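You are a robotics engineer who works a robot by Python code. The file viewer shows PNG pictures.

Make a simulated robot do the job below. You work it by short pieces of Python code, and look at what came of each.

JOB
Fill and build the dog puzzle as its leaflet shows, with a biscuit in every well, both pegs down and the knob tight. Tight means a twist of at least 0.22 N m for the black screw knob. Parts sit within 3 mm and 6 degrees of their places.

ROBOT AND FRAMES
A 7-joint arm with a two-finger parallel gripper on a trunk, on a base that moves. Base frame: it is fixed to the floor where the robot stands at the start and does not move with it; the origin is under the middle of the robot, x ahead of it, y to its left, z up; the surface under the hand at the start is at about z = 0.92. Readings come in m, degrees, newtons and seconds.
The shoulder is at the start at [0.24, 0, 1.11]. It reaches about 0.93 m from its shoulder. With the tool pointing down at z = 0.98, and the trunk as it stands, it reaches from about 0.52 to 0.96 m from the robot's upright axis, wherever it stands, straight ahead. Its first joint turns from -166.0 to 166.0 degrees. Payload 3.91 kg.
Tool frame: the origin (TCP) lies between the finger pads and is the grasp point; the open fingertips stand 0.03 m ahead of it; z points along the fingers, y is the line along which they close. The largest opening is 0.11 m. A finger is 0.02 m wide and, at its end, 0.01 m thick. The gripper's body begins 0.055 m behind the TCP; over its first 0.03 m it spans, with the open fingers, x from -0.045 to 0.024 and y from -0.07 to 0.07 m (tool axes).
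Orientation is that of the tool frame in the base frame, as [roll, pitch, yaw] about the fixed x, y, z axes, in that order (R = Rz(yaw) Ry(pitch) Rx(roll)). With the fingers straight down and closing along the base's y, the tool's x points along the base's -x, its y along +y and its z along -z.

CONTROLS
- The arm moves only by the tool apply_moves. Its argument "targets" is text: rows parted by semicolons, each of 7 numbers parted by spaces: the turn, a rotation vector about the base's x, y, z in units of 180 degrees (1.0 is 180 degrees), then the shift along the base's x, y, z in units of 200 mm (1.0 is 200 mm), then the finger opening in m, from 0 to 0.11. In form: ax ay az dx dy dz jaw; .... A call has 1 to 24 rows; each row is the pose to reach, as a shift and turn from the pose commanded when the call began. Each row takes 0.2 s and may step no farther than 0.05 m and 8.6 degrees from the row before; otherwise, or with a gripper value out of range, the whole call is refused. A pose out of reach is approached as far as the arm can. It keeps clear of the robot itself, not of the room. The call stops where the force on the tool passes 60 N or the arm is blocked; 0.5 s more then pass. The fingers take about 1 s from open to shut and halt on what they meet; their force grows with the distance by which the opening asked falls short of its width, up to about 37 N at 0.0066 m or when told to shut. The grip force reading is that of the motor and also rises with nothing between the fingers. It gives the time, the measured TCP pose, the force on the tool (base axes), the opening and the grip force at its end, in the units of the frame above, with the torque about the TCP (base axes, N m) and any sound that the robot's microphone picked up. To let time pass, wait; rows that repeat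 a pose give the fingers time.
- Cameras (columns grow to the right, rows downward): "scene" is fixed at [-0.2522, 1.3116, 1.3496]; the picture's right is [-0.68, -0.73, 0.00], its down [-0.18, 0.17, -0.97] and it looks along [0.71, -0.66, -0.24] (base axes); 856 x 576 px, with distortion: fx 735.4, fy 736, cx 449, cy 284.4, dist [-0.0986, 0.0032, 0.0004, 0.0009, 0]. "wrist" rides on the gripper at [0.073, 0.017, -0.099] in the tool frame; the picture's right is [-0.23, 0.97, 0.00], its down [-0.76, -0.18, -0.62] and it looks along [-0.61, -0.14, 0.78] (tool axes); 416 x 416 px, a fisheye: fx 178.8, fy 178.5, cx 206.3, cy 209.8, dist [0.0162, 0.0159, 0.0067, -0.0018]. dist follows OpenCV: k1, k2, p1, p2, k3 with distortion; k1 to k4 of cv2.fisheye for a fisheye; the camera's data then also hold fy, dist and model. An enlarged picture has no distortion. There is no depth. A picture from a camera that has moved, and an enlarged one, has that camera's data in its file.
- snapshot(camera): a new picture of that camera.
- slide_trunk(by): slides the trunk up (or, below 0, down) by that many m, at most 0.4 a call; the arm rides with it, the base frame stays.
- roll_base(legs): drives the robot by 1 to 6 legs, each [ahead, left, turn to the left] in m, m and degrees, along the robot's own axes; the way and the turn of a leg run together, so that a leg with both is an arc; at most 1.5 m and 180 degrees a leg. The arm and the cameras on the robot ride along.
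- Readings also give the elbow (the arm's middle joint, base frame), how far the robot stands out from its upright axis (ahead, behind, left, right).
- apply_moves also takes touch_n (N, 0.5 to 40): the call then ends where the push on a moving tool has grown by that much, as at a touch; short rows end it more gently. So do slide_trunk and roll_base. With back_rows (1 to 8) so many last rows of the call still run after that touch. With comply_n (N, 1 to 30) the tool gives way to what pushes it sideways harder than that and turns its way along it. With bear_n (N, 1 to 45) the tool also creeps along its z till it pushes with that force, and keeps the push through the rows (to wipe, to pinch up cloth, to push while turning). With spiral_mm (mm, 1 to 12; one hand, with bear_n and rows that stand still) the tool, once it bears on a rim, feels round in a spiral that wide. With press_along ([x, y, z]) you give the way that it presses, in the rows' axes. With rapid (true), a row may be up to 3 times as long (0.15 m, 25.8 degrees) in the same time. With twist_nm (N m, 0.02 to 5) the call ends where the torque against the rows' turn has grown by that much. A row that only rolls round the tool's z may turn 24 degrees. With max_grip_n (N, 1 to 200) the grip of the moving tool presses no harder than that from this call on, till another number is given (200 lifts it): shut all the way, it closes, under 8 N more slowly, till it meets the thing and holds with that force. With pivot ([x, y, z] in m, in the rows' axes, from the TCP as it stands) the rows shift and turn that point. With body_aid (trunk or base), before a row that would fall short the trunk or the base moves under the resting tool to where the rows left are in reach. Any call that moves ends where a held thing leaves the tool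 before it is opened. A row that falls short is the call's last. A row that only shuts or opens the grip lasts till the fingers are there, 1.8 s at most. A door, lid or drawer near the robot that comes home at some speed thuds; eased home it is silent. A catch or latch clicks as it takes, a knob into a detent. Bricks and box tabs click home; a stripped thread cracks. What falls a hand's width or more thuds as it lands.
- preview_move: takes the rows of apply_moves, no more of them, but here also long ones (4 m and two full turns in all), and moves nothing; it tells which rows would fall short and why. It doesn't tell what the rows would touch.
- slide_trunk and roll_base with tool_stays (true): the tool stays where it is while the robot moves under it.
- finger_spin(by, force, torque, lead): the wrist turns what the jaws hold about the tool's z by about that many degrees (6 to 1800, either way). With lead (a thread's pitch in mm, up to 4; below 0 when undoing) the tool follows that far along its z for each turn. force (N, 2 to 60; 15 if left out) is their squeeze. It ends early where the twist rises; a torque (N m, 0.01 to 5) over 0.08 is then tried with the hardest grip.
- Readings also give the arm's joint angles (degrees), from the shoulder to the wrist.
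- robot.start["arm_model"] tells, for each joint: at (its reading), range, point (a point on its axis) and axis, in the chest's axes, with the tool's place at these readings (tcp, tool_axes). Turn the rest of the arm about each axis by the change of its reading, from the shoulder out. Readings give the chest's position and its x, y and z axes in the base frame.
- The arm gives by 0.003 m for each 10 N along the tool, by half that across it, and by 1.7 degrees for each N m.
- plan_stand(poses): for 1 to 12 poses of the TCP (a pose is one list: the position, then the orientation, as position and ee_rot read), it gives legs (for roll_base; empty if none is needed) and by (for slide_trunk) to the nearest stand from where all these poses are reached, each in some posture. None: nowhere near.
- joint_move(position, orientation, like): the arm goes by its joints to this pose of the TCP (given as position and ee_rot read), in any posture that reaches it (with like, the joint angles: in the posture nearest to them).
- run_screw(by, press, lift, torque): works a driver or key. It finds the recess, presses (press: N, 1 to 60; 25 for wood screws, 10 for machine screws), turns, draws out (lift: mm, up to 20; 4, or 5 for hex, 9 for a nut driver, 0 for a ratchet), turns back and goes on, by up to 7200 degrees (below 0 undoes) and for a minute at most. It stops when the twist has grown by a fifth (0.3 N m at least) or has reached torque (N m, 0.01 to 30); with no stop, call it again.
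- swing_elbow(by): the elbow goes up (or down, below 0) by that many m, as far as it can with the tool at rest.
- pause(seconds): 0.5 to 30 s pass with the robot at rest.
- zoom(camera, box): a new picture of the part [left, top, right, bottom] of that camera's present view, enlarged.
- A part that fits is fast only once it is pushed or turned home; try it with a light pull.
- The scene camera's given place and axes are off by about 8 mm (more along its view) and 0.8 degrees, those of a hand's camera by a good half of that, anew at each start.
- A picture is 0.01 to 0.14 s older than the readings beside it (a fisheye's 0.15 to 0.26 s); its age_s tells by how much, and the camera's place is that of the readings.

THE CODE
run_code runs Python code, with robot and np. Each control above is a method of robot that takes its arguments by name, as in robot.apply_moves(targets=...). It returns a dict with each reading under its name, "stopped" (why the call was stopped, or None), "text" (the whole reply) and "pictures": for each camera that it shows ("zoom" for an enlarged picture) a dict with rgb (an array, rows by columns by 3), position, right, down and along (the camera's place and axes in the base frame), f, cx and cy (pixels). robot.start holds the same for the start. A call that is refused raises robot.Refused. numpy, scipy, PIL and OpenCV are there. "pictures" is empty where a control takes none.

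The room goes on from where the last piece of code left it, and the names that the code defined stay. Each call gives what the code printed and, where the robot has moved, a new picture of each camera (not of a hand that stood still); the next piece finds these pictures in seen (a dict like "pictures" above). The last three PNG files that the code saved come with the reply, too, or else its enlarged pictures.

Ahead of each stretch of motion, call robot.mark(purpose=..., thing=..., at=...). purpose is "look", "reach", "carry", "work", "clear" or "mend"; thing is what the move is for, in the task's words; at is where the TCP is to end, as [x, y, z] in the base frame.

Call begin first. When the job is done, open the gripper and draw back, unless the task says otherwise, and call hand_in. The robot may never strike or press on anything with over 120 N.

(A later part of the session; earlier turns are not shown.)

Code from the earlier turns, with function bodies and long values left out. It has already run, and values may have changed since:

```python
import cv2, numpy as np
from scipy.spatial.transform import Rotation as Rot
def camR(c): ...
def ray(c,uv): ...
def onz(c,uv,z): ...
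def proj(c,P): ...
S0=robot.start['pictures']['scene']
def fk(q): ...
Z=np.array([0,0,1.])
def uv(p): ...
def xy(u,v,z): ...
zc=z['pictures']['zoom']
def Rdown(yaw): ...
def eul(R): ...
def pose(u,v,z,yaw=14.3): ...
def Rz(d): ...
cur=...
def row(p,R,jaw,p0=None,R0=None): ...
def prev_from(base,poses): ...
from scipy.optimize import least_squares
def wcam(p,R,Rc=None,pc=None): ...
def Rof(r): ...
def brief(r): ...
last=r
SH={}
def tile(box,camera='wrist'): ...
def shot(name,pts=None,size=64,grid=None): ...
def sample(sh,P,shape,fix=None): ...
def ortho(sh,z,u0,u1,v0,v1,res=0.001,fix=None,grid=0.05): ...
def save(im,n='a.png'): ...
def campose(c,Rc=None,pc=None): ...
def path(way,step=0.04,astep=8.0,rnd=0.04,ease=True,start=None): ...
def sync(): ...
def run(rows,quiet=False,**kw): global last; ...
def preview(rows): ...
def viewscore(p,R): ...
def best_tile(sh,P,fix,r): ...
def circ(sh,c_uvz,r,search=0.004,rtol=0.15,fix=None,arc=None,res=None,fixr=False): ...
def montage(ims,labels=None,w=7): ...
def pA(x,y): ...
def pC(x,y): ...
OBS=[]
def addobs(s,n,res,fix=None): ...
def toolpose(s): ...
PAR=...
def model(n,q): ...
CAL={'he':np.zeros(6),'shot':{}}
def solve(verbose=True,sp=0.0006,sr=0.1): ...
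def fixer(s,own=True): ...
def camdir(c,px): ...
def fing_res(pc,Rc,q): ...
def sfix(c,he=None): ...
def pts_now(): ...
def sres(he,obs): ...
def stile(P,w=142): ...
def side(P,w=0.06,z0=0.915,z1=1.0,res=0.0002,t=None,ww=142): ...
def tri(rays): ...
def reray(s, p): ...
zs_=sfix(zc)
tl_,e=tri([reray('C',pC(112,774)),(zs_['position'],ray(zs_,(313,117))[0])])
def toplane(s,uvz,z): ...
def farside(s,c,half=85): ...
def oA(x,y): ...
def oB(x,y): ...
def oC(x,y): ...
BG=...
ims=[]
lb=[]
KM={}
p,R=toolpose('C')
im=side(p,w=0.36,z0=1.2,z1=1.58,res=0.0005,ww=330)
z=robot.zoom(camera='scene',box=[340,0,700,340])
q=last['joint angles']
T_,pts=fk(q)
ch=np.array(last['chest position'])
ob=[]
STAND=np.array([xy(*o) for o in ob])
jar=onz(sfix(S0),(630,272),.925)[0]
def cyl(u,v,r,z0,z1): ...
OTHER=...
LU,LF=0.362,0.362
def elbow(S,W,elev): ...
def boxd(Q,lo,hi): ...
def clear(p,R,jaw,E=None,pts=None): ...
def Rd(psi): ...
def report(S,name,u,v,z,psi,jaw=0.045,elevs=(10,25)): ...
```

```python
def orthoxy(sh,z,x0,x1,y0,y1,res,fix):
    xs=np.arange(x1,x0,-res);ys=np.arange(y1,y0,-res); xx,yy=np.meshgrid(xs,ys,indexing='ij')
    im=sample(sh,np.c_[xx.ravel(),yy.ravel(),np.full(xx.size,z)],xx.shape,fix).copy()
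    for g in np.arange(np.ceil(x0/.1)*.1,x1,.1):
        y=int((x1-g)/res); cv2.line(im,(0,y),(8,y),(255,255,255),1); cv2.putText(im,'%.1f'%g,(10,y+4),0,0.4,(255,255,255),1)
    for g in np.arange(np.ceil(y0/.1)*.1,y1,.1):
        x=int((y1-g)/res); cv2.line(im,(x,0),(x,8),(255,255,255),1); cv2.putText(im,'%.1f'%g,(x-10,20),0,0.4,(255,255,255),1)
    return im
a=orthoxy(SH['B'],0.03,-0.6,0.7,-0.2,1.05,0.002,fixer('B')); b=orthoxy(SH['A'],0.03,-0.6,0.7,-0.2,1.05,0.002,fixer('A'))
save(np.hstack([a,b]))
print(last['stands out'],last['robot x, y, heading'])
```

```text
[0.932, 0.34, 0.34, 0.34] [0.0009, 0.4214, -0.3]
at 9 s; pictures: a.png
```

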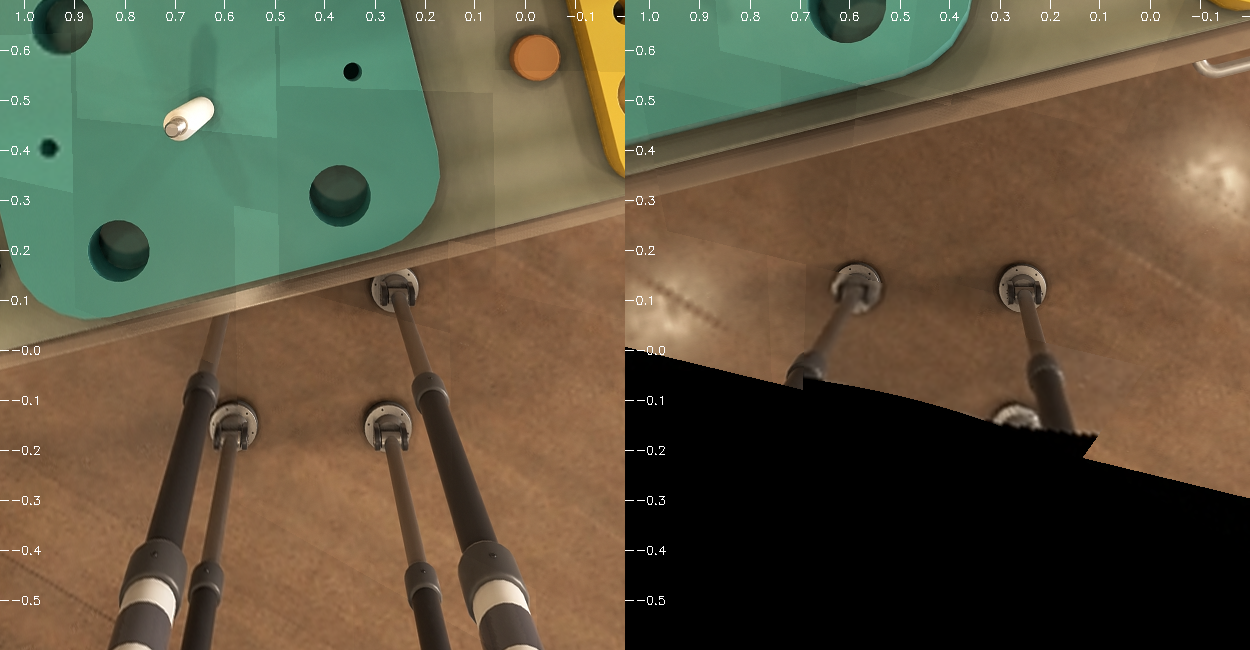

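```python
K={'k1':(.665,.1348),'k2':(.6523,-.0045),'k3':(.5977,-.0396),'k4':(.7505,-.0316),'k5':(.7677,-.089),'k6':(.8477,-.0947),'k7':(1.0416,-.1626),'k8':(.7204,.6416),'k9':(.6212,.5842),'k10':(.6255,.6418),
   'l1':(.6055,-.1315),'l2':(.859,-.1578),'l3':(.9673,-.0841),'l4':(.963,.5367)}
def shoulder(): return np.array(last['chest position'])+np.array(last['chest axes'][0])*0.1
def roll_to(u,v,**kw):
    global last
    d=xy(u,v,0)-shoulder(); d[2]=0; h=last['robot x, y, heading'][2]; d=Rz(-h)@d
    r=robot.roll_base(legs=[[float(d[0]),float(d[1]),0]],**kw); last=r; sync(); brief(r); print('shoulder',uv(shoulder()),r['robot x, y, heading'])
    if r['stopped']: print(r['text'])
    return r
robot.mark(purpose='reach',thing='biscuit',at=list(xy(*K['k7'],.968)))
roll_to(.385,.05)
def meas(s,names,zs=None,add=True,search=0.004,show=True,size=56):
    mp=pts_now(); R_={'w':.0188,'h':.0056,'0':.0061,'4':.0061,'1':.0188,'3':.0188,'2':.0086}
    def geo(n):
        if n[0]=='k' and n in K: return np.r_[K[n],.9425],.015,True
        if n[0]=='l' and n in K: return np.r_[K[n],.943],.025,True
        if n[0]=='c': return uv(mp(n)),(.0086 if n=='c1' else .0061),False
        return uv(mp(n)),R_[n[0] if n[0] in 'wh' else n[1]],False
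    shot(s,pts=[xy(*geo(n)[0]) for n in names],size=size)
    fx=fixer(s); ims=[];out={}
    for n in names:
        g,r_,far=geo(n)
        res=circ(SH[s],g,r_,search=search,rtol=0 if far else 0.05,fix=fx,arc=farside(s,g,100) if far else None,fixr=far)
        if res is None: print(n,'none');continue
        print(n,res['c'],'d mm',(res['c']-g)[:2]*1000,'r %.4f inl %.2f'%(res['r'],res['inl'])); ims.append(res['dbg']); out[n]=res
        if add and not far and res['inl']>0.75: addobs(s,n,res,fx)
    if show: save(montage(ims,list(out)),'m.png')
    return out
o=meas('D',['c0','c1','c2','k7','l3','l2','k6','k5','k4','l1'])
```

```text
t 12.4 stop None pos [0.9555 0.1471 1.2738] uv [ 0.9622 -0.0935  1.2738] rot [-179.8, -0.4, 24.4] F [-0.3, -0.1, 0.6] T [0.0, -0.01, 0.02] w 0.11 g 0.0 q [24.9, 123.2, -87.0, 41.4, -68.4, 115.7, -2.1] elb [ 0.64   -0.1054  1.3085]
shoulder [0.3868 0.0579 1.1106] [0.1194, 0.1499, -0.1]
c0 [1.0485 0.1307 0.9405] d mm [ 1.1669 -0.4514] r 0.0061 inl 0.96
c1 [1.0463 0.0344 0.9405] d mm [ 1.063  -0.6746] r 0.0085 inl 0.93
c2 [ 1.0437 -0.0624  0.9405] d mm [ 0.6116 -1.3715] r 0.0058 inl 0.87
k7 [ 1.0427 -0.1648  0.9425] d mm [ 1.0528 -2.2212] r 0.0150 inl 1.00
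l3 [ 0.9688 -0.0865  0.943 ] d mm [ 1.5363 -2.4433] r 0.0250 inl 0.99
l2 [ 0.8614 -0.1614  0.943 ] d mm [ 2.4465 -3.5705] r 0.0250 inl 1.00
k6 [ 0.8504 -0.0978  0.9425] d mm [ 2.7455 -3.0943] r 0.0150 inl 1.00
k5 [ 0.7702 -0.0931  0.9425] d mm [ 2.5109 -4.0596] r 0.0150 inl 0.99
k4 [ 0.7529 -0.0342  0.9425] d mm [ 2.4479 -2.6215] r 0.0150 inl 1.00
l1 [ 0.6083 -0.1338  0.943 ] d mm [ 2.7837 -2.2881] r 0.0250 inl 0.72
at 12 s; pictures: scene, wrist, m.png
```

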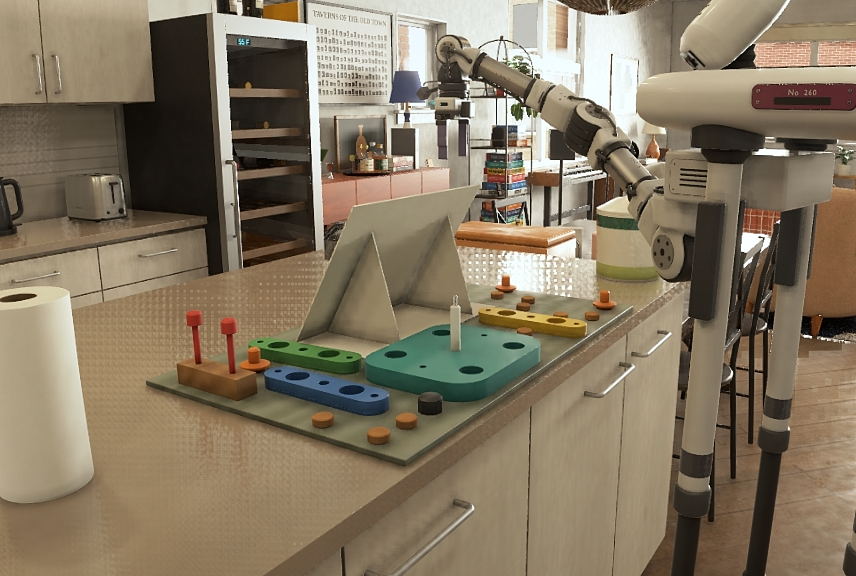

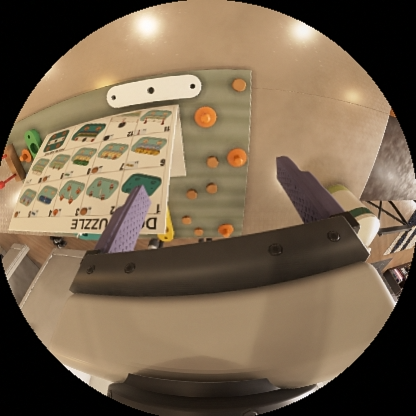

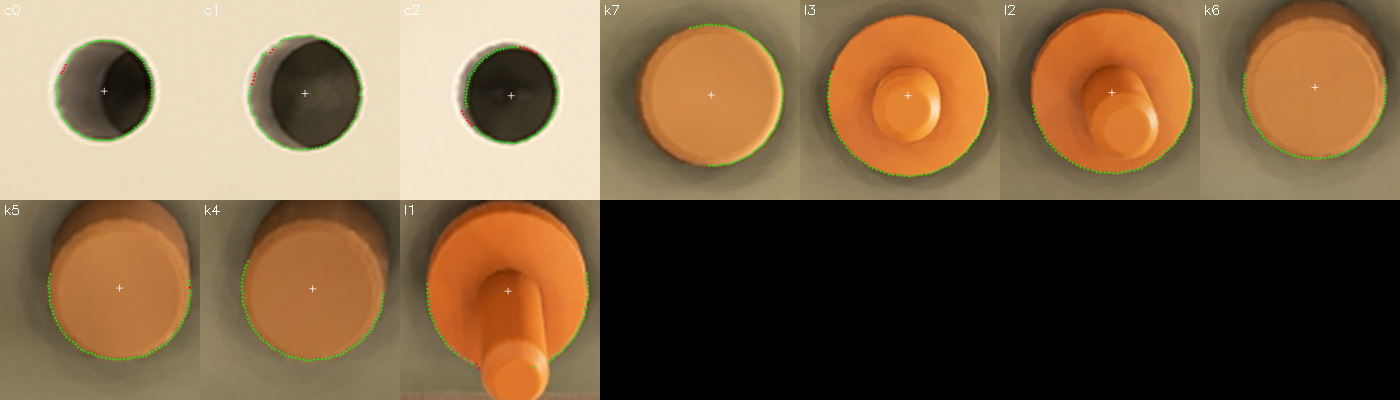

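```python
_model0=model
def model(n,q):
    if n[0]=='k' and n in q: return xy(q[n][0],q[n][1],q['zk'][0])
    if n[0]=='l' and n in q: return xy(q[n][0],q[n][1],q['zl'][0])
    return _model0(n,q)
PAR['zk']=[.9425];PAR['zl']=[.943]
for n in K: PAR[n]=list(K[n])
def addfar(s,n,r_,z):
    g=np.r_[K[n],z]; fx=fixer(s); res=circ(SH[s],g,r_,search=0.005,rtol=0,fix=fx,arc=farside(s,g,100),fixr=True)
    addobs(s,n,res,fx); OBS[-1]['sig']=0.0008; return res
for n,ss in dict(k1='AB',k2='B',k3='ABC',k4='ABD',k5='BD',k6='BD',k7='CD',k8='A',k9='AC',k10='C',l1='AD',l2='BD',l3='CD',l4='AC').items():
    for s in ss: addfar(s,n,.015 if n[0]=='k' else .025,.9425)
OBS[:]=[o for o in OBS if not (o['s']=='D' and o['n']=='c2')]
s_=solve()
```

```text
cost 32.93292470784793 n 248 he [-0.0046 -0.0025  0.0004  0.2468  0.3329  0.1755] sd [0.0006 0.0003 0.001  0.0616 0.067  0.1045]
base [ 0.6874  0.3489 -0.3018] +- [0.0005 0.0007 0.1095]
zb [0.9597] +- [0.0008]
ab [0.0722 0.0702] +- [0.0002 0.0002]
d [0.0963] +- [0.0002]
e [0.0542] +- [0.0001]
yel [ 0.6808  0.0753 -0.1552] +- [0.0005 0.0004 0.118 ]
blu [ 0.7884  0.5638 -0.3626] +- [0.0008 0.0012 0.1486]
grn [0.9263 0.4607 4.8544] +- [0.0008 0.001  0.1369]
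zbar [0.9513] +- [0.0008]
cov [ 1.046   0.0346 88.7107] +- [0.0008 0.0007 0.1233]
zc [0.9407] +- [0.0009]
fing [0.0097 0.0562] +- [0.0002 0.0004]
zk [0.9407] +- [0.0009]
zl [0.9414] +- [0.0009]
k1 [0.6652 0.1338] +- [0.0005 0.0005]
k2 [ 0.652  -0.0064] +- [0.0007 0.0008]
k3 [ 0.5972 -0.0417] +- [0.0007 0.0007]
k4 [ 0.7512 -0.0337] +- [0.0006 0.0006]
k5 [ 0.7683 -0.0925] +- [0.0007 0.0007]
k6 [ 0.849  -0.0976] +- [0.0007 0.0007]
k7 [ 1.0425 -0.165 ] +- [0.001  0.0009]
k8 [0.7213 0.6439] +- [0.0011 0.0017]
k9 [0.6208 0.5859] +- [0.001  0.0014]
k10 [0.625  0.6436] +- [0.0014 0.0017]
l1 [ 0.6054 -0.134 ] +- [0.0009 0.0009]
l2 [ 0.8602 -0.1614] +- [0.0008 0.0008]
l3 [ 0.9681 -0.0862] +- [0.0008 0.0007]
l4 [0.9641 0.5381] +- [0.001  0.0013]
A [ 0.0003 -0.0013 -0.0003 -0.0525  0.0261  0.0066]
B [-0.0002  0.0007  0.0002  0.041  -0.0401 -0.0599]
C [ 0.0002  0.0004  0.0001 -0.0101 -0.0127 -0.0372]
D [-0.0002  0.0002 -0.      0.0074  0.0379 -0.0024]
at 12 s; pictures: none, as the robot has not moved
```

```python
for n in K: K[n]=tuple(PAR[n])
def check(rows,S=None,elevs=(10,22,33),others=('post','pegs','jar'),lim=0.012):
    S=shoulder() if S is None else S; worst={}; Dm=[]
    for i,(p,R,j) in enumerate(rows):
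        W=p-R[:,2]*.205; Dm.append(np.linalg.norm(W-S))
        for nm,pts in [('stand',STAND)]+[(o,OTHER[o]) for o in others]:
            o=clear(p,R,max(j,0.03),None,pts)
            for el in elevs:
                E=elbow(S,W,el)
                if E is not None: o['fore%d'%el]=min(np.linalg.norm(pts-(E+(W-E)*t),axis=1).min()-np.interp(t,[0,.35,.45,.8,1],[.065,.05,.042,.042,.045]) for t in np.linspace(0,1,14))
            for k,v in o.items():
                if v<worst.get((nm,k),(9,))[0]: worst[(nm,k)]=(v,i)
    w=sorted(worst.items(),key=lambda x:x[1][0])[:4]
    print('check %d rows D %.3f..%.3f'%(len(rows),min(Dm),max(Dm)),'; '.join('%s/%s %.3f@%d'%(k[0],k[1],v[0],v[1]) for k,v in w))
    return w[0][1][0]>lim
def reachable(rows):
    k=max(1,int(np.ceil(len(rows)/24))); rr=rows[::-1][::k][::-1]
    t=robot.preview_move(targets='; '.join(row(*x) for x in rr))['text']
    if 'every row' not in t: print(t)
    return 'every row' in t
def go(way,lim=0.012,others=('post','pegs','jar'),elevs=(10,22,33),pk={},**kw):
    rows=path(way,**pk)
    assert check(rows,lim=lim,others=others,elevs=elevs),'too close'
    assert reachable(rows),'out of reach'
    r=run(rows,**kw); assert not r['stopped'] or 'touch_n' in kw or 'twist_nm' in kw,'stopped'
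    return r
def grip(jaw,n=None):
    kw={} if n is None else {'max_grip_n':n}
    return run([(cur['p'],cur['R'],jaw)],**kw)
def at(n,z,du=0,dv=0): return xy(K[n][0]+du,K[n][1]+dv,z)
go([(xy(1.02,-.16,1.16),None,None),(at('k7',1.01),Rd(-135),.05)])
o=meas('E',['k7','c2','c1','l3'],size=64)
```

```text
check 9 rows D 0.700..0.712 stand/fore10 0.029@3; stand/fore33 0.035@8; stand/fore22 0.052@8; stand/fing 0.096@1
t 14.6 stop None pos [1.0508 0.1015 1.0078] uv [ 1.0433 -0.1612  1.0078] rot [180.0, 0.1, 59.4] F [1.0, -0.8, -0.7] T [-0.03, -0.01, 0.03] w 0.0505 g 0.0 q [24.5, 100.7, -94.3, 40.5, -79.9, 95.4, -43.4] elb [ 0.6845 -0.1382  1.1757]
   err mm [-0.1642  3.9104 -2.2   ] deg [-0.086  0.051  0.1  ]
k7 [ 1.0458 -0.1627  0.9425] d mm [3.2937 2.273 ] r 0.0150 inl 0.76
c2 [ 1.0453 -0.0615  0.9407] d mm [1.4062 0.2289] r 0.0061 inl 1.00
c1 [1.0469 0.0337 0.9407] d mm [ 0.8378 -0.8455] r 0.0084 inl 0.82
l3 [ 0.9724 -0.0871  0.943 ] d mm [ 4.2236 -0.9042] r 0.0250 inl 0.36
at 15 s; pictures: scene, wrist, m.png
```

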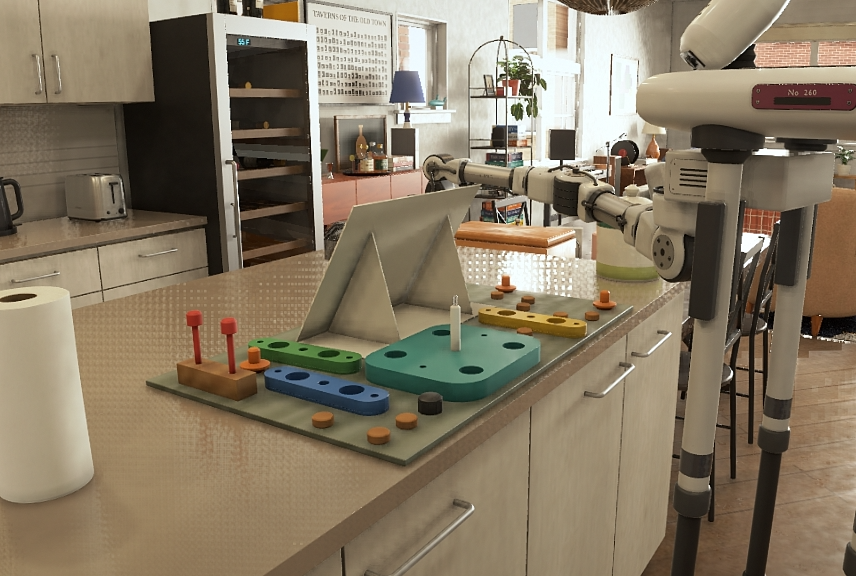

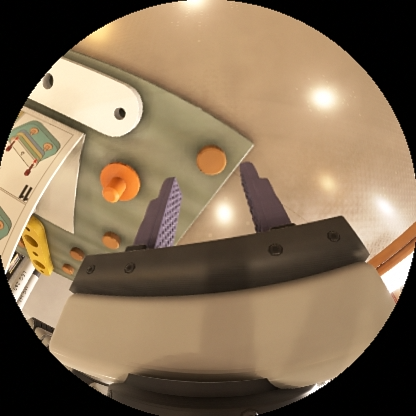

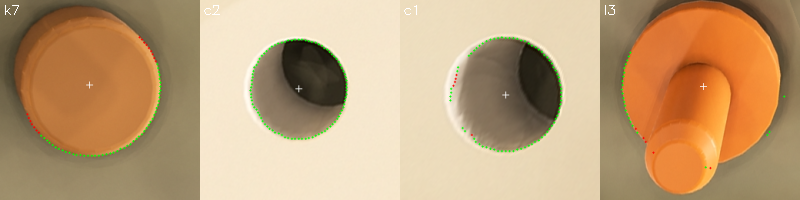

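```python
def meas(s,names,add=True,search=0.004,show=True,size=56,new=True):
    mp=pts_now(); R_={'w':.0188,'h':.0056,'0':.0061,'4':.0061,'1':.0188,'3':.0188,'2':.0086}
    def geo(n):
        if n[0]=='k' and n in K: return uv(mp(n)),.015,True
        if n[0]=='l' and n in K: return uv(mp(n)),.025,True
        if n[0]=='c': return uv(mp(n)),(.0086 if n=='c1' else .0061),False
        return uv(mp(n)),R_[n[0] if n[0] in 'wh' else n[1]],False
    if new: shot(s,pts=[xy(*geo(n)[0]) for n in names],size=size)
    fx=fixer(s); ims=[];out={}
    for n in names:
        g,r_,far=geo(n)
        res=circ(SH[s],g,r_,search=search,rtol=0 if far else 0.04,fix=fx,arc=farside(s,g,100) if far else None,fixr=far)
        if res is None: print(n,'none');continue
        print(n,res['c'],'d mm',(res['c']-g)[:2]*1000,'r %.4f inl %.2f'%(res['r'],res['inl'])); ims.append(res['dbg']); out[n]=res
        if add and res['inl']>0.75:
            addobs(s,n,res,fx); dist=np.linalg.norm(xy(*g)-fx(SH[s]['w'])['position'])
            OBS[-1]['sig']=np.hypot(0.0003,(0.0003 if far else 0.00012)/dist)
    if show: save(montage(ims,list(out)),'m.png')
    return out
p1,R1=campose(SH['E']['w']); print((p1-cur['p'])*1000,np.degrees(Rot.from_matrix(R1@cur['R'].T).as_rotvec()))
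for i in range(2):
    p1,R1=campose(robot.snapshot(camera='wrist')['pictures']['wrist']); print((p1-cur['p'])*1000)
T_,_=fk(last['joint angles']); print('fk',(np.array(last['chest position'])+np.array(last['chest axes']).T@T_[:3,3]-cur['p'])*1000, last['chest position'],last['chest axes'])
OBS[:]=[o for o in OBS if o['s']!='E']
o=meas('E',['k7','c2','l3'],new=False)
s_=solve()
```

```text
[-0.397   3.19   -0.7961] [-0.1199  0.1302  0.1858]
[-0.397   3.19   -0.7961]
[-0.397   3.19   -0.7961]
fk [-0.2936  3.5014 -0.273 ] [0.2605, 0.1517, 1.1107] [[1.0, -0.0015, 0.0], [0.0015, 1.0, 0.0], [0.0, 0.0, 1.0]]
k7 [ 1.045  -0.1633  0.9407] d mm [2.5168 1.7072] r 0.0150 inl 0.94
c2 [ 1.0453 -0.0615  0.9407] d mm [1.406  0.2242] r 0.0061 inl 1.00
l3 [ 0.9717 -0.0863  0.9414] d mm [ 3.6102 -0.0949] r 0.0250 inl 0.48
cost 43.79860741643121 n 260 he [-0.0045 -0.0026  0.0001  0.2485  0.3561  0.0876] sd [0.0005 0.0003 0.0008 0.0607 0.0654 0.0829]
base [ 0.687   0.3493 -0.1928] +- [0.0005 0.0006 0.0854]
zb [0.9592] +- [0.0008]
ab [0.0723 0.0703] +- [0.0001 0.0001]
d [0.0965] +- [0.0001]
e [0.0543] +- [0.0001]
yel [ 0.6809  0.0753 -0.0406] +- [0.0004 0.0004 0.0958]
blu [ 0.7878  0.5648 -0.2649] +- [0.0007 0.0009 0.1327]
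grn [0.9261 0.4617 4.9444] +- [0.0006 0.0008 0.1182]
zbar [0.9508] +- [0.0008]
cov [ 1.0466  0.0351 88.7787] +- [0.0005 0.0005 0.1001]
zc [0.9404] +- [0.0008]
fing [0.0097 0.0563] +- [0.0002 0.0004]
zk [0.94] +- [0.0008]
zl [0.9408] +- [0.0009]
k1 [0.6652 0.1338] +- [0.0005 0.0005]
k2 [ 0.6522 -0.0066] +- [0.0006 0.0007]
k3 [ 0.5975 -0.0421] +- [0.0006 0.0006]
k4 [ 0.7516 -0.0338] +- [0.0005 0.0005]
k5 [ 0.7689 -0.0926] +- [0.0006 0.0006]
k6 [ 0.8497 -0.0976] +- [0.0006 0.0005]
k7 [ 1.0438 -0.1645] +- [0.0006 0.0006]
k8 [0.7205 0.6451] +- [0.001  0.0014]
k9 [0.6198 0.5868] +- [0.0009 0.0011]
k10 [0.6238 0.6446] +- [0.0012 0.0014]
l1 [ 0.6059 -0.1345] +- [0.0007 0.0007]
l2 [ 0.861  -0.1614] +- [0.0006 0.0006]
l3 [ 0.9689 -0.086 ] +- [0.0005 0.0005]
l4 [0.9638 0.5394] +- [0.0008 0.001 ]
A [ 0.0001 -0.0013 -0.0006 -0.0442  0.0198  0.0306]
B [-0.0003  0.0008  0.0001  0.039  -0.0357 -0.0392]
C [ 0.0002  0.0006 -0.      0.0135  0.0025 -0.0329]
D [ 0.0002  0.0004 -0.0003  0.0244  0.0059  0.029 ]
E [-0.0002 -0.0005  0.0007 -0.0211  0.006  -0.0499]
at 15 s; pictures: m.png
```

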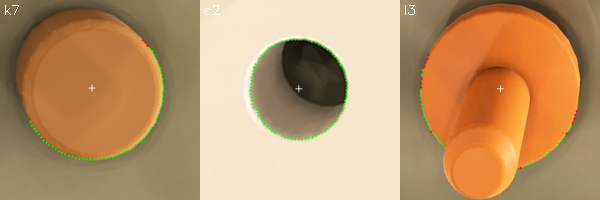

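```python
def vpose(s):
    p,R=toolpose(s); sc=CAL['shot'].get(s,np.zeros(6))
    return p+sc[:3],Rot.from_rotvec(np.radians(sc[3:])).as_matrix()@R
def vsync(s):
    p,R=vpose(s); print('vsync shift mm',uv(p-cur['p'])*1000,'deg',uv(np.degrees(Rot.from_matrix(R@cur['R'].T).as_rotvec())))
    cur['p'],cur['R']=p,R
    for n in K: K[n]=tuple(PAR[n])
vsync('E')
ZK=0.9645
go([(at('k7',.985),None,None),(at('k7',ZK),Rd(-135),.048)],pk=dict(step=0.025))
r=grip(0.0,12)
shot('E2',pts=[at('k7',.94)],size=80); save(SH['E2']['tiles'][0]['rgb'],'a.png')
```

```text
vsync shift mm [ 0.2724  3.0478 -0.7774] deg [-0.0963  0.1243  0.093 ]
check 2 rows D 0.696..0.698 stand/fore22 0.023@1; stand/fore33 0.023@1; stand/fore10 0.079@0; stand/body 0.087@1
t 15.7 stop None pos [1.0536 0.0967 0.9647] uv [ 1.0448 -0.1665  0.9647] rot [179.8, -0.2, 59.4] F [-0.1, -0.5, 0.6] T [0.02, -0.02, -0.03] w 0.048 g 0.1 q [25.9, 97.3, -95.3, 42.8, -81.1, 91.6, -42.8] elb [ 0.6833 -0.1471  1.1538]
   err mm [ 1.5089 -1.7634  0.2   ] deg [ 0.0701 -0.274   0.0997]
t 17.7 stop None pos [1.0536 0.0967 0.9648] uv [ 1.0448 -0.1665  0.9648] rot [179.8, -0.2, 59.4] F [0.0, 0.3, 0.1] T [0.01, 0.01, -0.01] w 0.029 g 10.3 q [25.9, 97.3, -95.3, 42.8, -81.1, 91.6, -42.8] elb [ 0.6833 -0.1471  1.1538]
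   err mm [ 1.5089 -1.7634  0.3   ] deg [ 0.0701 -0.274   0.0997]
at 18 s; pictures: scene, wrist, a.png
```

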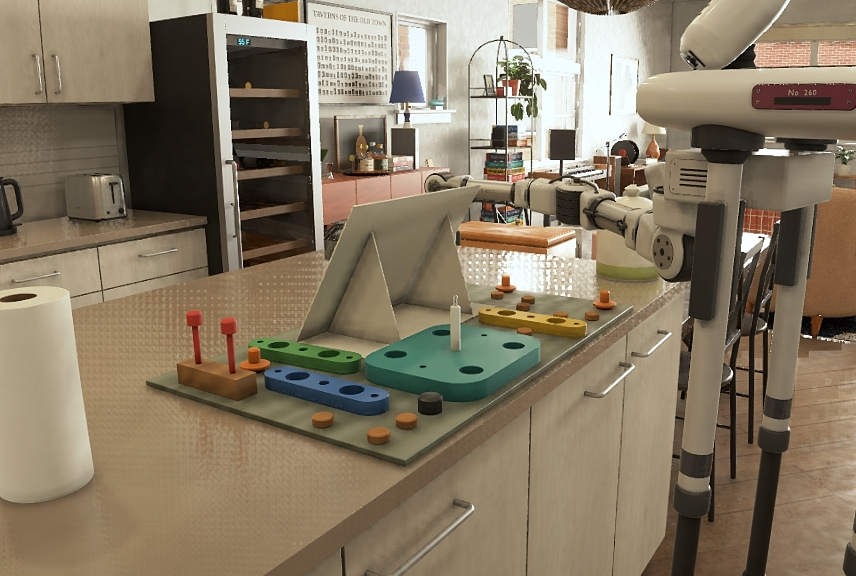

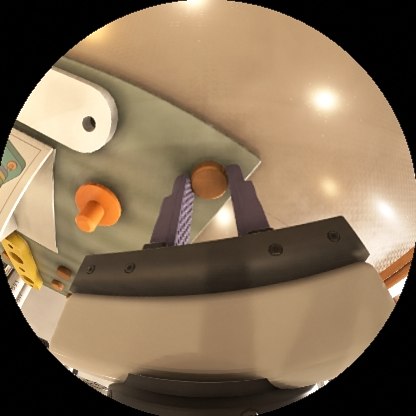

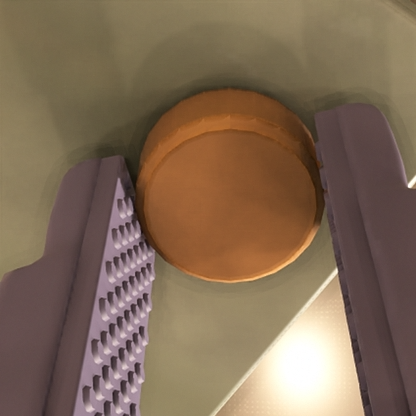

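```python
def inhand(s,zt,r,far=True,search=0.004,guess=(0,0),size=80,rtol=0):
    """centre of a level rim that lies zt ahead of the TCP, in tool axes"""
    p,R=vpose(s); g=p+R@np.array([guess[0],guess[1],zt])
    shot(s,pts=[g],size=size); g=uv(g)
    res=circ(SH[s],g,r,search=search,rtol=rtol,fix=fixer(s),arc=farside(s,g,80) if far else None,fixr=rtol==0)
    o=R.T@(xy(*res['c'])-p); print('in hand mm',o*1000,'r %.4f inl %.2f'%(res['r'],res['inl'])); save(res['dbg'],'h.png'); return o
off=inhand('E2',ZK-PAR['zk'][0],.015)
mp=pts_now(); w=uv(mp('wFL'))
robot.mark(purpose='carry',thing='biscuit',at=list(xy(w[0],w[1],.9915)))
go([(at('k7',1.03),None,None),(xy(.86,-.18,1.04),None,None),(xy(.735,-.11,1.04),Rd(-100),None),(xy(.745,.25,1.045),None,None),(xy(w[0],w[1],1.03),Rd(-90),0.0)],pk=dict(rnd=.06,step=.045))
o=meas('F',['wFL','wNL','hL','wNR','hR','g0'],size=80)
off2=inhand('F',ZK-PAR['zk'][0],.015)
```

```text
in hand mm [-0.0626 -0.1531 24.4915] r 0.0150 inl 0.65
check 22 rows D 0.379..0.699 post/fing 0.027@18; stand/fore33 0.028@0; stand/fore22 0.032@0; post/body 0.034@20
t 22.6 stop None pos [0.6328 0.5919 1.0277] uv [0.7594 0.4173 1.0277] rot [-179.8, -0.2, 104.4] F [0.3, -0.2, -0.3] T [0.0, -0.03, -0.01] w 0.029 g 9.8 q [-8.2, 107.8, -87.6, 96.5, -72.0, 90.1, 0.7] elb [0.7302 0.0573 1.2229]
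   err mm [ 0.3305 -2.1063 -2.3   ] deg [0.1442 0.2433 0.1003]
wFL [0.7592 0.4186 0.9592] d mm [-0.4163 -0.8157] r 0.0190 inl 0.69
wNL [0.6148 0.4191 0.9592] d mm [-0.1556 -0.7804] r 0.0189 inl 1.00
hL [0.6871 0.4449 0.9592] d mm [-0.3026 -0.9619] r 0.0058 inl 1.00
wNR [0.6169 0.2831 0.9592] d mm [2.415  3.8753] r 0.0192 inl 0.43
hR [0.6871 0.2549 0.9592] d mm [0.3698 2.0287] r 0.0056 inl 0.62
g0 [0.8294 0.4524 0.9508] d mm [-0.5688 -1.0023] r 0.0062 inl 1.00
in hand mm [ 0.5654 -0.3078 24.4949] r 0.0150 inl 0.76
at 23 s; pictures: scene, wrist, m.png, h.png
```

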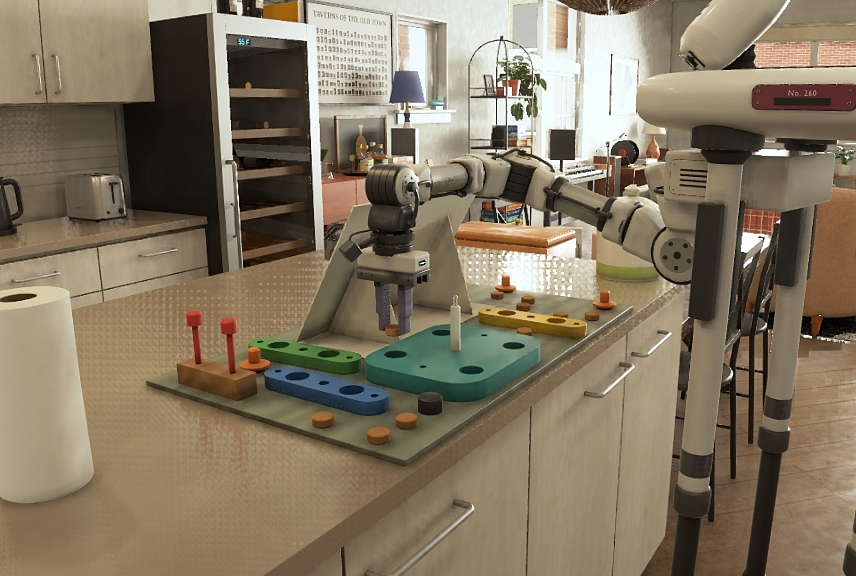

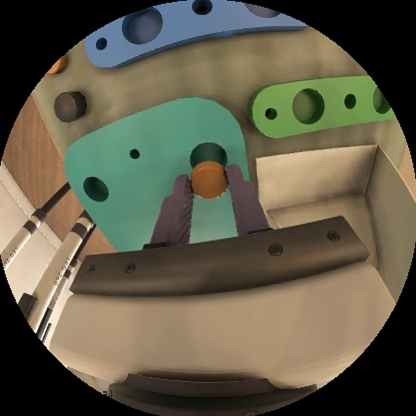

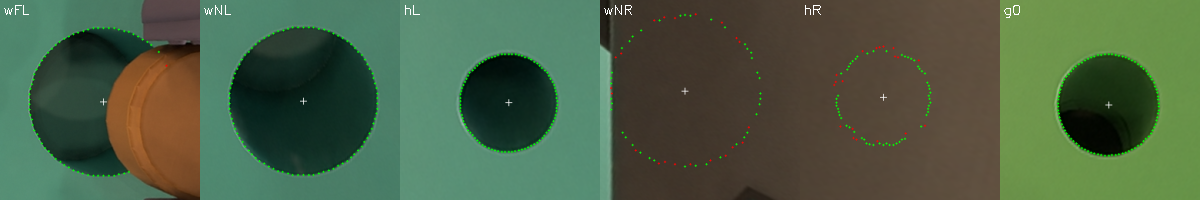

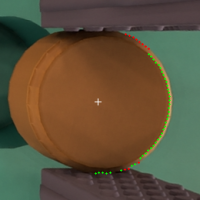

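```python
addobs('F','wFL',o['wFL'],fixer('F'))
s_=solve(False); print(s_.cost*2,len(s_.fun),CAL['he'],PAR['base'],PAR['zb'],PAR['zk'])
for s in ['D','E','E2','F']:
    p1,R1=campose(SH[s]['w']); rd=SH[s]['read']
    print(s,'cam-read',uv(p1-rd['position'])*1000,'BA-read',uv(vpose(s)[0]-rd['position'])*1000)
print('F true - cmd',uv(vpose('F')[0]-cur['p'])*1000,uv(np.degrees(Rot.from_matrix(vpose('F')[1]@cur['R'].T).as_rotvec())))
p,R=vpose('F')
save(side(p,w=0.08,z0=0.95,z1=1.06,res=0.00015))
```

```text
46.29487921305867 278 [-0.0044 -0.0026  0.0001  0.2497  0.3455  0.0618] [np.float64(0.686900163135429), np.float64(0.34899069547636175), np.float64(-0.17213447653411873)] [np.float64(0.9593510001863933)] [np.float64(0.9402002160890977)]
D cam-read [-1.3026  0.7659  0.9678] BA-read [-0.4119  0.7536  0.2181]
E cam-read [-0.4036 -0.6406  1.4039] BA-read [-0.573  -0.7494  1.4674]
E2 cam-read [-1.3589  0.6127  0.8793] BA-read [-0.6794  0.3064  0.4397]
F cam-read [ 0.1101 -1.4357  2.4557] BA-read [ 0.3025 -0.1915  1.4647]
F true - cmd [ 0.1024 -2.3141 -0.8353] [0.1889 0.2278 0.0423]
at 23 s; pictures: a.png
```

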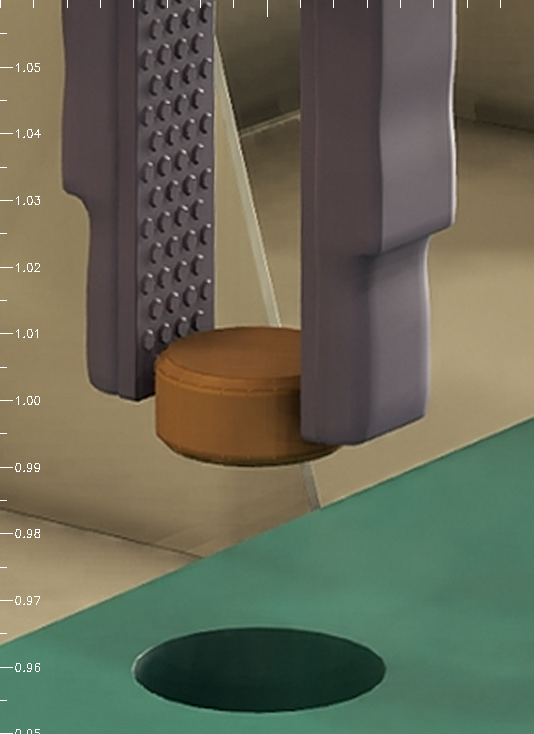

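```python
def vsync(s,a=0.7):
    p,R=vpose(s); dR=Rot.from_matrix(R@cur['R'].T).as_rotvec()
    print('vsync true-cmd mm',uv(p-cur['p'])*1000,'deg',uv(np.degrees(dR)))
    cur['p']=cur['p']+a*(p-cur['p']); cur['R']=Rot.from_rotvec(a*dR).as_matrix()@cur['R']
    for n in K: K[n]=tuple(PAR[n])
vsync('F')
w=uv(pts_now()('wFL'))
go([(xy(w[0],w[1],.9918),Rd(-90),0.0)],pk=dict(step=0.02))
shot('F2',pts=[xy(*w)],size=90); print('true-cmd',uv(vpose('F2')[0]-cur['p'])*1000)
a=side(xy(*w),w=0.08,z0=0.94,z1=1.0,res=0.00015)
robot.mark(purpose='clear',thing='biscuit',at=list(cur['p']))
r=grip(0.044); print(r['text'])
shot('F3',pts=[xy(*w)],size=90)
save(np.hstack([SH['F2']['tiles'][0]['rgb'],SH['F3']['tiles'][0]['rgb']]),'b.png'); save(a,'a.png')
```

```text
vsync true-cmd mm [ 0.1024 -2.3141 -0.8353] deg [0.1889 0.2278 0.0423]
check 2 rows D 0.528..0.531 post/body 0.020@1; stand/wrist 0.041@1; stand/fore10 0.046@0; stand/fore22 0.048@1
t 23.3 stop None pos [0.6332 0.5918 0.994 ] uv [0.7598 0.4171 0.994 ] rot [-179.8, -0.2, 104.4] F [0.0, 0.9, 0.2] T [-0.01, -0.01, 0.0] w 0.029 g 10.2 q [-8.2, 105.4, -90.3, 98.1, -74.7, 87.3, 1.6] elb [0.7372 0.0561 1.2055]
   err mm [ 0.832 -1.841  2.2  ] deg [0.1442 0.2433 0.1003]
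true-cmd [ 0.4907 -1.5746  3.0886]
t 24.1 stop None pos [0.6336 0.5923 0.9942] uv [0.7603 0.4174 0.9942] rot [179.8, 0.2, 104.3] F [-0.3, -0.2, 0.4] T [0.0, -0.02, 0.01] w 0.0443 g 0.1 q [-8.5, 105.6, -90.5, 97.9, -74.8, 87.5, 1.6] elb [0.7334 0.0571 1.207 ]
   err mm [ 1.232 -1.341  2.4  ] deg [-0.1444 -0.2432  0.0003]
time: 24.1
position: [0.6336, 0.5923, 0.9942]
ee_rot: [179.8, 0.2, 104.3]
ft_force: [-0.3, -0.2, 0.4]
mean force: [-0.19, -0.46, -0.12]
wrist_torque: [0.0, -0.02, 0.01]
grip_width: 0.0443
grasp_force: 0.1
joint angles: [-8.5, 105.6, -90.5, 97.9, -74.8, 87.5, 1.6]
elbow: [0.6966, 0.2365, 1.207]
joints allow a turn about the tool's z of: [170.0, -170.0]
trunk travel left (down, up): [-0.625, 0.057]
robot x, y, heading: [0.1194, 0.1497, -0.1]
stands out: [0.646, 0.34, 0.543, 0.34]
chest position: [0.2596, 0.1505, 1.109]
chest axes: [[1.0, -0.0015, 0.0], [0.0015, 1.0, 0.0], [0.0, 0.0, 1.0]]
at 24 s; pictures: scene, wrist, b.png, a.png
```

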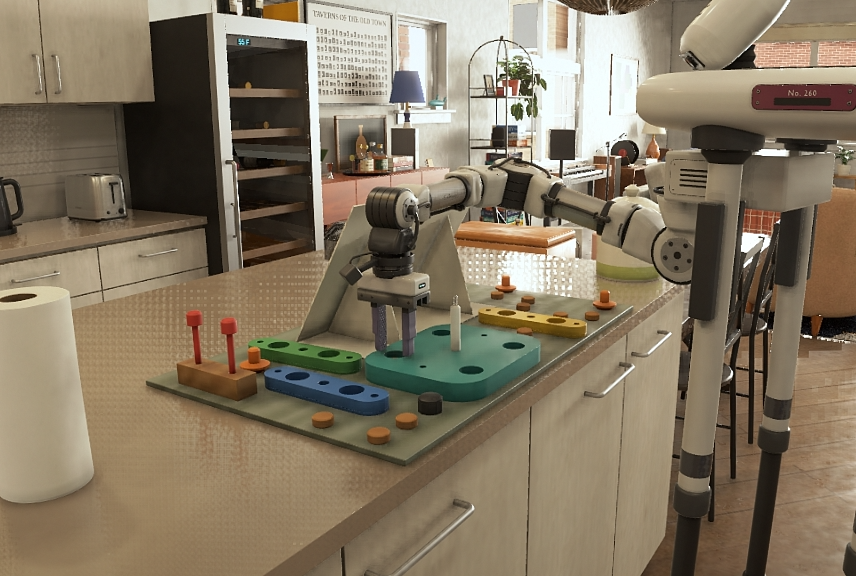

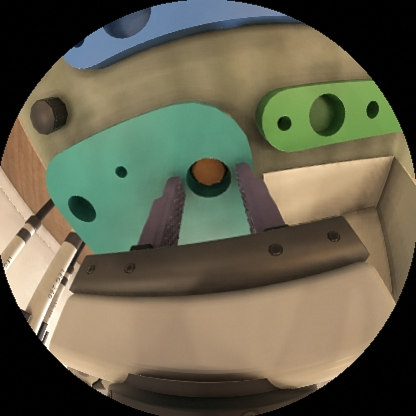

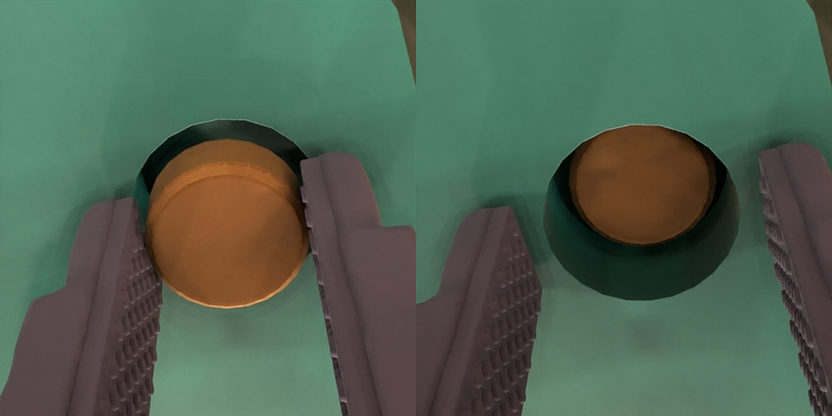

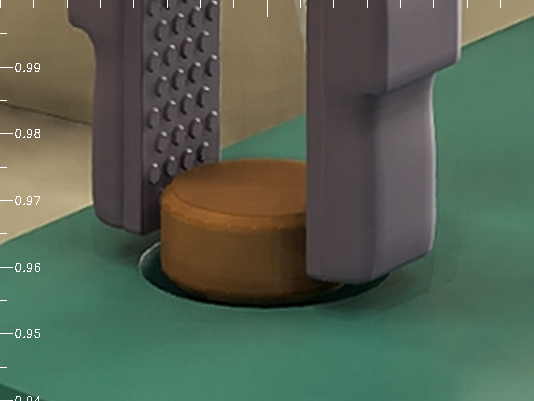

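```python
def inwell(s,wc,zg,size=None):
    fx=fixer(s); C=fx(SH[s]['w'])['position']
    rim=circ(SH[s],wc,.0189,search=0.004,rtol=0.04,fix=fx)
    g=np.r_[rim['c'][:2],zg]
    res=circ(SH[s],g,.015,search=0.005,rtol=0.06,fix=fx,arc=farside(s,g,100))
    k=.015/res['r']; P=uv(C+(xy(*res['c'])-C)*k)
    print('rim',rim['c'],'r %.4f inl %.2f'%(rim['r'],rim['inl']),'| biscuit at plane off mm',(res['c']-rim['c'])[:2]*1000,'r %.4f inl %.2f'%(res['r'],res['inl']),'| by size z %.4f'%P[2],(P-rim['c'])[:2]*1000)
    save(montage([rim['dbg'],res['dbg']]),'w.png'); return rim,res
_=inwell('F3',w,0.945)
```

```text
rim [0.7593 0.4159 0.9594] r 0.0192 inl 0.99 | biscuit at plane off mm [-0.0607  0.8143] r 0.0148 inl 0.88 | by size z 0.9426 [-0.2976 -0.3416]
at 24 s; pictures: w.png
```

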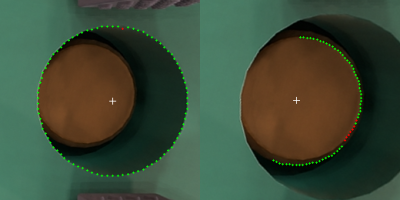

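```python
o=meas('F3',['wFL','wNL','hL','g0','g1','b1','b2'],size=80,search=0.005)
s_=solve(False,sp=0.001); print(s_.cost*2,len(s_.fun),CAL['he'],np.array(PAR['base']),PAR['zb'],PAR['zk'])
for s in ['A','B','C','D','E','F','F3']: print(s,CAL['shot'][s])
vsync('F3',0.5)
```

```text
wFL [0.7593 0.4159 0.9594] d mm [-0.1242 -3.1516] r 0.0192 inl 1.00
wNL [0.6133 0.4165 0.9594] d mm [-1.5519 -2.991 ] r 0.0191 inl 1.00
hL [0.6863 0.4426 0.9594] d mm [-0.8795 -2.8685] r 0.0058 inl 1.00
g0 [0.8302 0.4502 0.951 ] d mm [ 0.5034 -2.7704] r 0.0063 inl 1.00
g1 [0.8727 0.4541 0.951 ] d mm [ 0.9342 -2.6167] r 0.0193 inl 1.00
b1 [0.7325 0.563  0.951 ] d mm [-0.7258 -1.6119] r 0.0193 inl 0.60
b2 [0.7873 0.5629 0.951 ] d mm [-0.1523 -1.4448] r 0.0087 inl 0.26
41.37626329680468 299 [-0.0046 -0.0026  0.0006  0.2443  0.3293  0.0563] [ 0.687   0.3481 -0.1749] [np.float64(0.9594595543066812)] [np.float64(0.9403729813424259)]
A [ 0.0005 -0.0022 -0.0006 -0.0507  0.0364  0.0231]
B [-0.0001  0.0003 -0.0001  0.019  -0.0336 -0.0469]
C [ 0.0001  0.0003 -0.0003 -0.0163 -0.0079 -0.013 ]
D [ 0.0002  0.0006 -0.0003  0.0044  0.0083  0.0472]
E [-0.0004 -0.0004  0.0016 -0.0096  0.0037 -0.0548]
F [ 0.0003 -0.0002  0.0006 -0.0073 -0.0012 -0.0031]
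F3 [-0.0004  0.0015 -0.001   0.0024  0.0112 -0.0002]
vsync true-cmd mm [0.5633 0.0531 1.9311] deg [-0.1853 -0.1384  0.0145]
at 24 s; pictures: m.png
```

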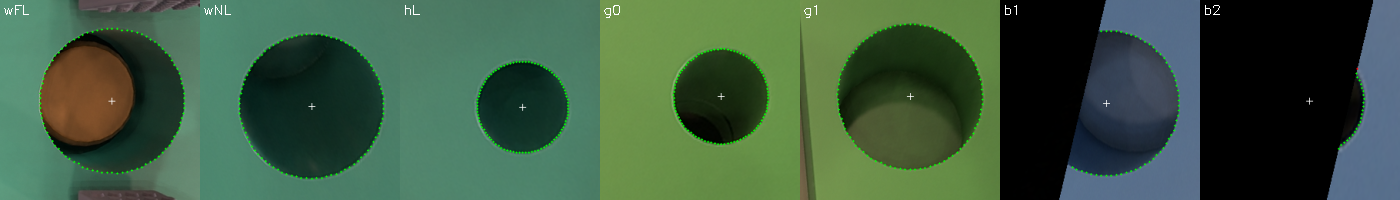

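```python
def gmask(jaw):
    m=np.zeros((416,416),np.uint8); cv2.circle(m,(207,208),204,1,-1)
    cv2.fillPoly(m,[np.array([(0,330),(70,290),(85,250),(345,210),(362,228),(372,262),(416,320),(416,416),(0,416)],np.int32)],0)
    c=wcam(np.zeros(3),np.eye(3),CAL['Rc'],CAL['pc'])
    for sy in (1,-1):
        P=[(x,sy*(jaw/2+t),z) for x in(-.01,.01) for z,ts in ((.03,(0,.011)),(.003,(0,.017)),(-.055,(0,.018))) for t in ts]
        cv2.fillConvexPoly(m,cv2.convexHull(proj(c,P).astype(np.int32)),0)
    return m
def visible(s,P,r):
    c=fixer(s)(SH[s]['w']); th=np.linspace(0,2*np.pi,24,endpoint=False)
    q=proj(c,P+r*np.c_[np.cos(th),np.sin(th),0*th]); ok=(q>=0).all(1)&(q<415).all(1); q=np.clip(q,0,415).astype(int)
    return (gmask(SH[s]['read']['grip_width'])[q[:,1],q[:,0]]*ok).mean()
def geo(n):
    P=uv(pts_now()(n)); R_={'w':.0189,'h':.0057,'0':.0062,'4':.0062,'1':.0189,'3':.0189,'2':.0086}
    if n[0]=='k': return P,.015,True
    if n[0]=='l': return P,.025,True
    if n[0] in 'cC': return P,(.0086 if n[1]=='1' else .0062),False
    return P,R_[n[0] if n[0] in 'wh' else n[1]],False
def locate(s,names,a=0.7,minin=0.6,search=0.005,maxn=7,full=False):
    assert s not in SH or True
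    SH.pop(s,None); OBS[:]=[o for o in OBS if o['s']!=s]; CAL['shot'].pop(s,None)
    shot(s); fx=fixer(s); c=fx(SH[s]['w']); use=[]
    for n in names:
        g,r_,far=geo(n)
        if visible(s,xy(*g),r_)>0.7 and len(use)<maxn:
            q=proj(c,xy(*g)+(r_+0.006)*np.array([[1,0,0],[-1,0,0],[0,1,0],[0,-1,0]])); sz=int(np.clip(np.ptp(q,axis=0).max()*1.15+6,44,130))
            shot(s,pts=[xy(*g)],size=sz); use.append(n)
    ims=[];lb=[];got=[]
    for n in use:
        g,r_,far=geo(n); res=circ(SH[s],g,r_,search=search,rtol=0 if far else 0.04,fix=fx,arc=farside(s,g,100) if far else None,fixr=far)
        if res is None: continue
        ims.append(res['dbg']);lb.append('%s %.2f'%(n,res['inl']))
        if res['inl']>(0.8 if far else minin) and res['rms']<0.00015:
            addobs(s,n,res,fx); dist=np.linalg.norm(xy(*g)-c['position'])
            OBS[-1]['sig']=np.hypot(0.0003,(0.0003 if far else 0.00012)/dist); got.append(OBS[-1])
    p0,R0_=toolpose(s); mp=pts_now()
    def f(x,obs):
        R=Rot.from_rotvec(np.radians(x[3:])).as_matrix()@R0_; C=p0+x[:3]+R@CAL['pc']; M=R@CAL['Rc']; out=[x[:3]/0.001,x[3:]/0.12]
        for o in obs: d=M.T@(mp(o['n'])-C); out.append((d/np.linalg.norm(d)-o['d'])/o['sig'])
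        return np.concatenate(out)
    while True:
        sol=least_squares(f,np.zeros(6),args=(got,),x_scale=[.001]*3+[.1]*3)
        e=np.linalg.norm(sol.fun[6:].reshape(-1,3),axis=1)
        if len(got)>2 and e.max()>4.5:
            bad=got.pop(int(e.argmax())); OBS[:]=[o for o in OBS if o is not bad]; print('drop',bad['n'],e.max())
        else: break
    CAL['shot'][s]=sol.x; print(s,'used',[(o['n'],round(float(x),1)) for o,x in zip(got,e)],'corr',sol.x)
    if ims: save(montage(ims,lb),'m.png')
    if full: solve(False,sp=0.001)
    if a: vsync(s,a)
    return got
def W(n): return uv(pts_now()(n))
def wat(n,z,off=np.zeros(3)): w=W(n); return xy(w[0],w[1],z)-np.array([off[0],off[1],0])
cnt=[0]
def nm(p): cnt[0]+=1; return '%s%d'%(p,cnt[0])
def take_biscuit(n,via,psi,zh=.995,**kw):
    robot.mark(purpose='reach',thing='biscuit',at=list(at(n,ZK)))
    go(via+[(at(n,zh),Rd(psi),.048),(at(n,ZK),Rd(psi),.048)],pk=dict(rnd=.05,step=.045),**kw)
    r=grip(0.0,12); assert 0.027<r['grip_width']<0.031
    s=nm('P'); shot(s); o=inhand(s,r['position'][2]*0.3+ZK*0.7-PAR['zk'][0],.015,search=.005); return np.array([o[0],0,0])
BASEF=['wFR','wFL','wNR','wNL','hR','hL','y4','y3','y2','y1','y0','g0','g1','b1','b0']
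def put_biscuit(wn,via,psi,off,feats,top=None,**kw):
    top=W(wn)[2] if top is None else top; R=Rd(psi); o=R@off; zf=top+.0318
    robot.mark(purpose='carry',thing='biscuit',at=list(wat(wn,zf,o)))
    go(via+[(wat(wn,zf+.04,o),R,0.0),(wat(wn,zf+.02,o),R,0.0)],pk=dict(rnd=.05,step=.045),**kw)
    locate(nm('H'),feats)
    go([(wat(wn,zf,o),R,0.0)],pk=dict(step=.012),**{**kw,'lim':0.004})
    robot.mark(purpose='clear',thing='biscuit',at=list(cur['p']))
    grip(.044); s=nm('Q'); shot(s,pts=[xy(*W(wn))],size=90); inwell(s,W(wn),top-(.016 if wn[0]=='w' else .008))
ZK=0.964
off=take_biscuit('k6',[(xy(.759,.415,1.045),None,None),(xy(.745,.2,1.045),None,None),(xy(.75,-.07,1.02),Rd(-60),None)],-60)
```

```text
check 16 rows D 0.384..0.531 stand/wrist 0.018@13; post/fing 0.019@2; stand/body 0.021@14; stand/fore33 0.025@13
t 27.8 stop None pos [0.8465 0.1139 0.9621] uv [ 0.8484 -0.0987  0.9621] rot [179.8, -0.3, 134.2] F [0.1, -0.3, -0.5] T [0.0, 0.01, -0.02] w 0.047 g 0.1 q [57.6, 94.7, -84.9, 105.7, -83.9, 93.4, -85.8] elb [ 0.5328 -0.2713  1.1409]
   err mm [-0.9107 -1.2477 -1.9   ] deg [ 0.3544  0.0661 -0.1005]
t 29.7 stop None pos [0.8461 0.1143 0.9621] uv [ 0.8481 -0.0982  0.9621] rot [179.7, -0.3, 134.2] F [0.5, -0.2, -0.4] T [0.01, -0.02, 0.03] w 0.0288 g 9.9 q [57.6, 94.7, -84.9, 105.8, -83.9, 93.4, -85.7] elb [ 0.5328 -0.2713  1.1409]
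   err mm [-1.3107 -0.8477 -1.9   ] deg [ 0.4242 -0.0056 -0.1008]
in hand mm [-0.5702 -0.1502 23.0545] r 0.0150 inl 0.89
at 30 s; pictures: scene, wrist, h.png
```

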